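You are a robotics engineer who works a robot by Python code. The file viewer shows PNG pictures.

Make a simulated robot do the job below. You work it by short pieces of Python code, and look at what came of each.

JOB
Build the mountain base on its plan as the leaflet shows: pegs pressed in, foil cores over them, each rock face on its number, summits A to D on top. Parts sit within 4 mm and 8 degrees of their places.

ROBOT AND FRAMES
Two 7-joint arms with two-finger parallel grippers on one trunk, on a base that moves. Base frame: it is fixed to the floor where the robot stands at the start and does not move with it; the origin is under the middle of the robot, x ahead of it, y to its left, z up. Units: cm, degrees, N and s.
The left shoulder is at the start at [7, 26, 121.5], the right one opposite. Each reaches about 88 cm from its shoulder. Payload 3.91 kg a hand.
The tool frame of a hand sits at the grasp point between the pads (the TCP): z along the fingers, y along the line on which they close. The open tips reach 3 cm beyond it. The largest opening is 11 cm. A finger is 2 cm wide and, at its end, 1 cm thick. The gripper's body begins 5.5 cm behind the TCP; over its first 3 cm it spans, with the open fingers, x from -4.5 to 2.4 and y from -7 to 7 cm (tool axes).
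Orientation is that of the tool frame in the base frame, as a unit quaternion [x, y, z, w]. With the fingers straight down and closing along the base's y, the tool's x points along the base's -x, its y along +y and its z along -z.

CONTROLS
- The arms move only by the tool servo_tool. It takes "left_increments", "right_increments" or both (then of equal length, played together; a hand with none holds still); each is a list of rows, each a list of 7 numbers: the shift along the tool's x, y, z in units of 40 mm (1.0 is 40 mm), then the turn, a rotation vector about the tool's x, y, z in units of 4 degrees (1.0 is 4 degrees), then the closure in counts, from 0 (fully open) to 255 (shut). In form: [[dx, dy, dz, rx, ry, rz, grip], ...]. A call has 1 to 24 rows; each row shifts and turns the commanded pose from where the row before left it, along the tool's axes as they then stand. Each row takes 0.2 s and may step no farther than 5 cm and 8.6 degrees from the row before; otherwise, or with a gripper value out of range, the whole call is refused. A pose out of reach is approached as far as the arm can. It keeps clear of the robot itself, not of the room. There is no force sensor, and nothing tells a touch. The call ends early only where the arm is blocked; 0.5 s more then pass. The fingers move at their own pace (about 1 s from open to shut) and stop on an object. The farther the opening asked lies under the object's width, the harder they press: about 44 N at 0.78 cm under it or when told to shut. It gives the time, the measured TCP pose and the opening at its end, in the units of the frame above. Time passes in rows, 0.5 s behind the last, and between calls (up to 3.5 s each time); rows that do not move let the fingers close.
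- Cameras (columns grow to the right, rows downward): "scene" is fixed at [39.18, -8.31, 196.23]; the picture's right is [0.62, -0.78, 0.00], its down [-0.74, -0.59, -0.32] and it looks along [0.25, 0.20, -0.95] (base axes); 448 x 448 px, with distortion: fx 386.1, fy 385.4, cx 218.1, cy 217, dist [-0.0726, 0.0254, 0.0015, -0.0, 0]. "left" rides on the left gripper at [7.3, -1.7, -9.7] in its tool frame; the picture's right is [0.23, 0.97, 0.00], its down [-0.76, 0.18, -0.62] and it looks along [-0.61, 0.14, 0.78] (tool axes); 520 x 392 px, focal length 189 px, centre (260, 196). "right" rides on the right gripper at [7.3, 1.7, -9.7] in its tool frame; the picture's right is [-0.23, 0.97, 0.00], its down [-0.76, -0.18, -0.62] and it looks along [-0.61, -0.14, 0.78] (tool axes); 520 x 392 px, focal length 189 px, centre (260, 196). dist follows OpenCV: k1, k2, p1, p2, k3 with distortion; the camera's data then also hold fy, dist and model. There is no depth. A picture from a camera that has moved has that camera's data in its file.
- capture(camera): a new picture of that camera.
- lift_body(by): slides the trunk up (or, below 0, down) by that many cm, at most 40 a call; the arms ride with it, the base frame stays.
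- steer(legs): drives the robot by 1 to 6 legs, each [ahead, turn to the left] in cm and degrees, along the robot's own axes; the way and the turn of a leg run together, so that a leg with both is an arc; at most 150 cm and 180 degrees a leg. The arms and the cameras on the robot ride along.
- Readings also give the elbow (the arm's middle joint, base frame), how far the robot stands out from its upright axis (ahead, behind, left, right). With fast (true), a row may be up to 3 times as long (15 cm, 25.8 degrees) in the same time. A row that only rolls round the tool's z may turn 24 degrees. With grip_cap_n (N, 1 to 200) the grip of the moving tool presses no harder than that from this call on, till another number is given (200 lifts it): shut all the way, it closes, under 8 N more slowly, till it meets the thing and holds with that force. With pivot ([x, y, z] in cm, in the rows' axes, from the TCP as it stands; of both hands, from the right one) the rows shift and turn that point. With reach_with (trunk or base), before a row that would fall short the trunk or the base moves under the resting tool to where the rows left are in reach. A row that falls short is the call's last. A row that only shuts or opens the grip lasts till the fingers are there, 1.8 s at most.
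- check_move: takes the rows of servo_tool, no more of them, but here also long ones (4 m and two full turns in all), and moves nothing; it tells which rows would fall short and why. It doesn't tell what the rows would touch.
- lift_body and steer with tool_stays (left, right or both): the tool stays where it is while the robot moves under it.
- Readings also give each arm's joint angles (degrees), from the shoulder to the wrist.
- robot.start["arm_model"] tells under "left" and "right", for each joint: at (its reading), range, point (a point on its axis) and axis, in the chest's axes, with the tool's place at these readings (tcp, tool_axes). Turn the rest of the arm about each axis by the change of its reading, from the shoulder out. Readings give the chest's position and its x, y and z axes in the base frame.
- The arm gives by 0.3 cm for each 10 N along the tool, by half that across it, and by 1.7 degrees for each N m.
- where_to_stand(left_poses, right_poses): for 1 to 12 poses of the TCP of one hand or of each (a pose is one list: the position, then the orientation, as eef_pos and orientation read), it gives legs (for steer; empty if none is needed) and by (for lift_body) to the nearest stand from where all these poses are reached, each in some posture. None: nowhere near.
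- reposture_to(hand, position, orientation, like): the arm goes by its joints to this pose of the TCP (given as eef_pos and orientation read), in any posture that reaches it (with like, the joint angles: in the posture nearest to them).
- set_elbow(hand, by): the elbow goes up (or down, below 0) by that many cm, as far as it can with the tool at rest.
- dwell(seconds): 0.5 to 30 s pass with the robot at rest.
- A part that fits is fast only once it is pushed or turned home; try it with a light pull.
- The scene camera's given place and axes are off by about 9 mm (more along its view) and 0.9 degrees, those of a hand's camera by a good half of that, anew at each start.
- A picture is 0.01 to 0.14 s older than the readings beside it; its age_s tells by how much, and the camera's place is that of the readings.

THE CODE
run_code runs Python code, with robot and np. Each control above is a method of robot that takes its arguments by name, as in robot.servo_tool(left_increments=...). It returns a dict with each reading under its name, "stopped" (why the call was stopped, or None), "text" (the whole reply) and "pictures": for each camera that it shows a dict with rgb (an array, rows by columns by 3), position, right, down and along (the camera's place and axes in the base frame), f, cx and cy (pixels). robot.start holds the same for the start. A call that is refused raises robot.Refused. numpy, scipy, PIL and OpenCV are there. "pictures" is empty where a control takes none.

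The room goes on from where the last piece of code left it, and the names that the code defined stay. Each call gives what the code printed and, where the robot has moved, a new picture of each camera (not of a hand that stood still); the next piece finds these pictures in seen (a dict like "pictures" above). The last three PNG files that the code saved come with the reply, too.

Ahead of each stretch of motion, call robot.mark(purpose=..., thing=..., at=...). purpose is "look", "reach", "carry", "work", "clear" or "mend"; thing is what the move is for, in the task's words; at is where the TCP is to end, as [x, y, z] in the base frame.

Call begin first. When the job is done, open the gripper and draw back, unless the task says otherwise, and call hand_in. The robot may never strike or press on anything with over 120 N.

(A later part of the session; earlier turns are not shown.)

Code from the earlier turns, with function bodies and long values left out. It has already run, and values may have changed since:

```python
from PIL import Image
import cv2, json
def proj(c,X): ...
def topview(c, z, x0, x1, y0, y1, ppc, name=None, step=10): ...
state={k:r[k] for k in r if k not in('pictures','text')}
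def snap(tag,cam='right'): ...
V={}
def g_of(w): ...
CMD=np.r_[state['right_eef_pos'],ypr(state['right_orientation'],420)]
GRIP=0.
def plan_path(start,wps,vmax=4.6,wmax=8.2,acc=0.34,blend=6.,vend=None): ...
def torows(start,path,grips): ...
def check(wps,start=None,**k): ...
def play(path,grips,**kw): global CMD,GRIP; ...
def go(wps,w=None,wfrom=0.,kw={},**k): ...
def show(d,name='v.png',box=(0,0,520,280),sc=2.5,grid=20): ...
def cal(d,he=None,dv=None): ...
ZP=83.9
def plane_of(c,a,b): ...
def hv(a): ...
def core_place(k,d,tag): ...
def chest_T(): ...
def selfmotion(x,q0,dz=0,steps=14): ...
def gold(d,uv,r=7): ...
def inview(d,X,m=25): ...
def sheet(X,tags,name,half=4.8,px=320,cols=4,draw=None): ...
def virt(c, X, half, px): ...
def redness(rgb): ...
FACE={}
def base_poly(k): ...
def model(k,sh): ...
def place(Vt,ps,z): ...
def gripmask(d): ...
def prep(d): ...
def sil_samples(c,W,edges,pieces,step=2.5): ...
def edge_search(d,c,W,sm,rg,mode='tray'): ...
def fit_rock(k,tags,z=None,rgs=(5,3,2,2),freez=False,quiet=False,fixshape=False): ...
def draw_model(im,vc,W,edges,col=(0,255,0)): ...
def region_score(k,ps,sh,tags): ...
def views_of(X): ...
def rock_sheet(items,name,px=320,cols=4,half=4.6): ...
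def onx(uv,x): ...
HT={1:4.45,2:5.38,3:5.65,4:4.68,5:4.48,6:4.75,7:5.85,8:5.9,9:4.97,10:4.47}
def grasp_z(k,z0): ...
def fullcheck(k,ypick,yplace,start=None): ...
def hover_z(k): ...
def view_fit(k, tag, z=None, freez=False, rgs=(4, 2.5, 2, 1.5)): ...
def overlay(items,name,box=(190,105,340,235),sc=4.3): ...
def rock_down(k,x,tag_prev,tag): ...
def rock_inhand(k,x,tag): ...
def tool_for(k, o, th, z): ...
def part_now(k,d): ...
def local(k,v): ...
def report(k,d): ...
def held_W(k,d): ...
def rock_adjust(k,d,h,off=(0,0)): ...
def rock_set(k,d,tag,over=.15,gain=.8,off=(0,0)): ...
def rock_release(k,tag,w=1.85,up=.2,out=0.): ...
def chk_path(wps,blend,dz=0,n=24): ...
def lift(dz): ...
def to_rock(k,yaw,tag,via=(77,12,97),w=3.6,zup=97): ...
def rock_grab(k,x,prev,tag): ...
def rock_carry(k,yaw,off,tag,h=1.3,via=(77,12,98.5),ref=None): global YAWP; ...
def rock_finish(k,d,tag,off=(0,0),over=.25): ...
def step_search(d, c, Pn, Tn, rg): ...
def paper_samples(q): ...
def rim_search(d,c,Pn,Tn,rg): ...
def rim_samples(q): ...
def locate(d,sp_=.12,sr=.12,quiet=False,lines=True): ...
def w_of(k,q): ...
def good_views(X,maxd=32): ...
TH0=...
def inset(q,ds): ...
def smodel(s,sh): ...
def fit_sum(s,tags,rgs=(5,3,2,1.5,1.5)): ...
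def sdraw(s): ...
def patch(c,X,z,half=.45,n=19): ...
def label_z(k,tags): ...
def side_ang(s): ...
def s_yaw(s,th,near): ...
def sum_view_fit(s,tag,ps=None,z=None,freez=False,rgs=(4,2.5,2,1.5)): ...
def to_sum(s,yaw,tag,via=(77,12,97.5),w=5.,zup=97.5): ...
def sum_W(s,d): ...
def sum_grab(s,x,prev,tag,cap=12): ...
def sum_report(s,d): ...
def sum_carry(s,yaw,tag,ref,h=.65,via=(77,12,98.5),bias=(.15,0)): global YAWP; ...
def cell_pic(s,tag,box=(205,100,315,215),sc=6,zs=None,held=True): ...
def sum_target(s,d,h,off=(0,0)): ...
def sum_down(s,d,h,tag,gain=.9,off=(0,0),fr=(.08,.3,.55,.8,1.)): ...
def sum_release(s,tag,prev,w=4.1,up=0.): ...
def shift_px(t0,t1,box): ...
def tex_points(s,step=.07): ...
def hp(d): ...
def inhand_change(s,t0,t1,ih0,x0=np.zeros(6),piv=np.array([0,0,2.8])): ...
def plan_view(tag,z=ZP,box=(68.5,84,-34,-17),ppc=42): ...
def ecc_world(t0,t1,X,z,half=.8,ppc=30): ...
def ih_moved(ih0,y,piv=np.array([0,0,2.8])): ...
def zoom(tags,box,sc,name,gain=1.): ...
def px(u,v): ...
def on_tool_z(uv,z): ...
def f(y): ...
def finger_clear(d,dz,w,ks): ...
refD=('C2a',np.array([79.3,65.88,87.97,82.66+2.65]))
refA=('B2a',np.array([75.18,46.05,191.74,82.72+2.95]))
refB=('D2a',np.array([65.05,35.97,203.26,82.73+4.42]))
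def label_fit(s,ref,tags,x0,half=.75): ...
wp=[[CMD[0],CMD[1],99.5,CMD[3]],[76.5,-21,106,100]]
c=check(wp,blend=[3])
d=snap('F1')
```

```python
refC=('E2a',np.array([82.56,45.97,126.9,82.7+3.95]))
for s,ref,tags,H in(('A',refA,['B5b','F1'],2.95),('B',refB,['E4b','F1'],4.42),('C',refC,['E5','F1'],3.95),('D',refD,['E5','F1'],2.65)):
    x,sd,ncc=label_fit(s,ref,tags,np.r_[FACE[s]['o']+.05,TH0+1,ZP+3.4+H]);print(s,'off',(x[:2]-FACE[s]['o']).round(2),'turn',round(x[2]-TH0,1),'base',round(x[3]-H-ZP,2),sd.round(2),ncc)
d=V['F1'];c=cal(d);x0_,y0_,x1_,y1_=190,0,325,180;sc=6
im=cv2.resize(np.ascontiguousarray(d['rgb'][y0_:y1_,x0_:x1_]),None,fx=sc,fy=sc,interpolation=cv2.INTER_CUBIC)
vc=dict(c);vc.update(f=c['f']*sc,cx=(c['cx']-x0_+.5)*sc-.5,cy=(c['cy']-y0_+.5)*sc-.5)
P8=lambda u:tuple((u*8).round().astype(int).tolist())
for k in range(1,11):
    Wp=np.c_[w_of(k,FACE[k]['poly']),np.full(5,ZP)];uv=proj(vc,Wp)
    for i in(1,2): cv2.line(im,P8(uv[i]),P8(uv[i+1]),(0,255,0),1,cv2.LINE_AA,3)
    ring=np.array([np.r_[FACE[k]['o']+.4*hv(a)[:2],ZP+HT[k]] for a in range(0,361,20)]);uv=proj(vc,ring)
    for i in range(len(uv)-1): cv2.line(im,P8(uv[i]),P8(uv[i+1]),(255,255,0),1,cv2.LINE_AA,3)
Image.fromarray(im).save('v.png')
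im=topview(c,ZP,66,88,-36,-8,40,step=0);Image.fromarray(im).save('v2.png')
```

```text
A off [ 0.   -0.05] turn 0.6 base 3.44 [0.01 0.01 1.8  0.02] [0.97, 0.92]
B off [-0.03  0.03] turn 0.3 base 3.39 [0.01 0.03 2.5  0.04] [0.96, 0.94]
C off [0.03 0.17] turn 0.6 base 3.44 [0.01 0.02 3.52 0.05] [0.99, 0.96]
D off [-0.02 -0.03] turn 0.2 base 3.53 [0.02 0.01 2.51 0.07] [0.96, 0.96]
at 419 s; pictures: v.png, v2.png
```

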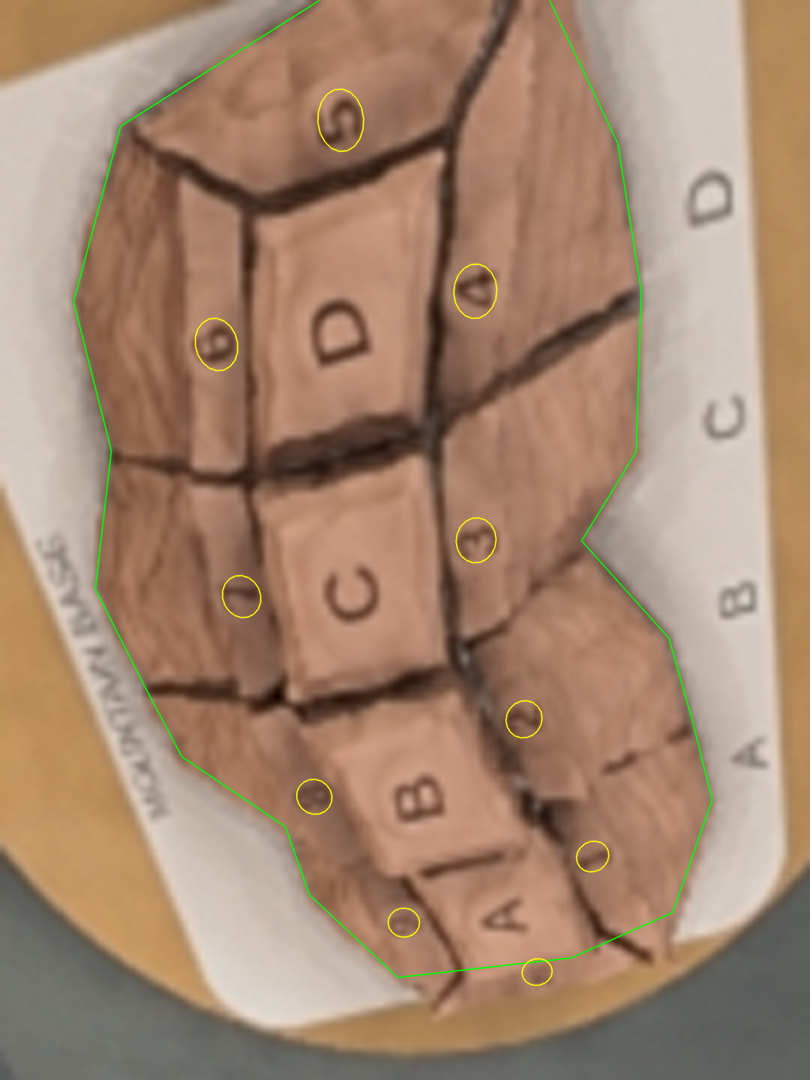

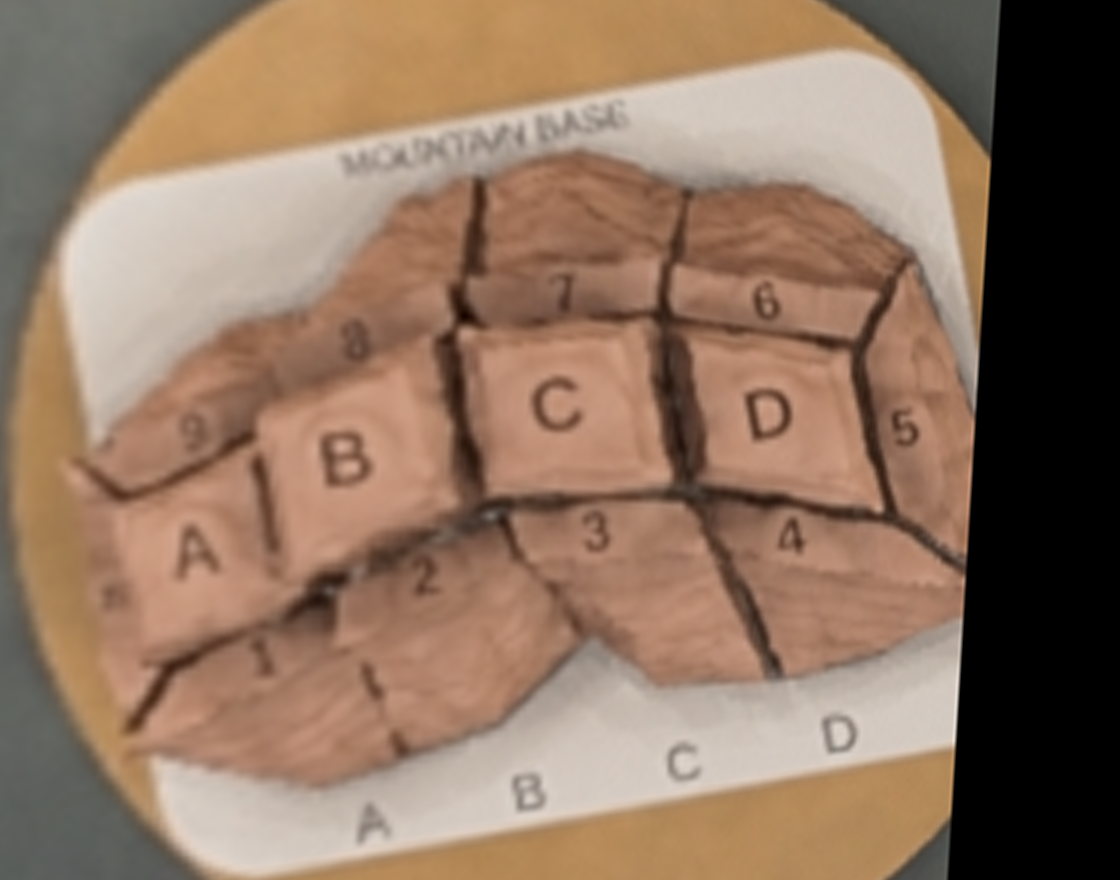

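```python
wp=[[71,-4,108,100]];c=check(wp,blend=[]) if False else robot.check_move(right_increments=torows(CMD,plan_path(CMD,wp),[GRIP]*len(plan_path(CMD,wp))))['text'];print(c);assert 'every' in c
robot.mark(purpose='clear',thing='mountain base',at=[71.,-4.,108.])
go(wp)
rr=robot.capture(camera='scene');a=robot.start['pictures']['scene']['rgb'];b=rr['pictures']['scene']['rgb']
Image.fromarray(cv2.resize(np.hstack([a[40:380,20:448],b[40:380,20:448]]),None,fx=1.6,fy=1.6,interpolation=cv2.INTER_CUBIC)).save('v.png')
```

```text
every row is in reach
t 421.1 rows 7 at [ 70.9   -3.85 107.85  99.66  -0.09   0.07] err [-0.1   0.15 -0.15 -0.34 -0.09  0.07] w 10.97 J [38.5, 146.6, -103.7, 125.5, -31.0, 11.7, 36.8] chest z 130.25
at 421 s; pictures: scene, right, v.png
```

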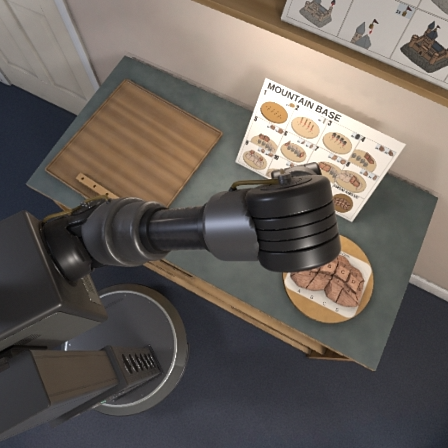

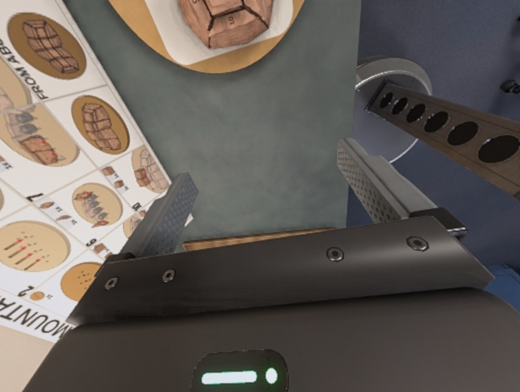

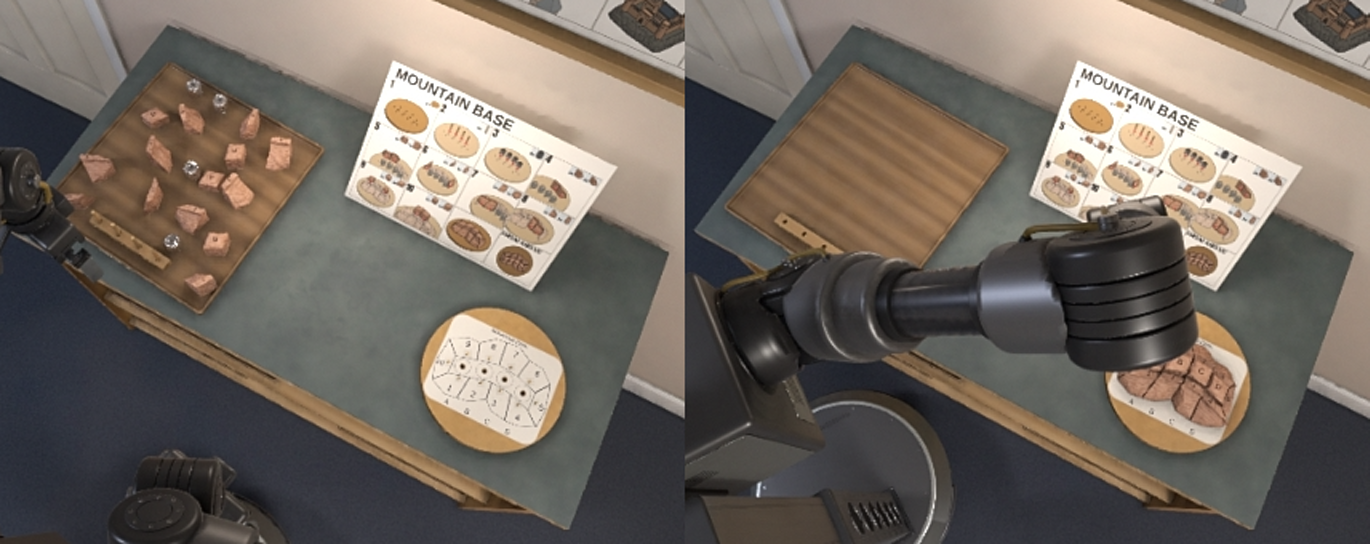

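Request:
hand_in()

```text
Handed in.
```

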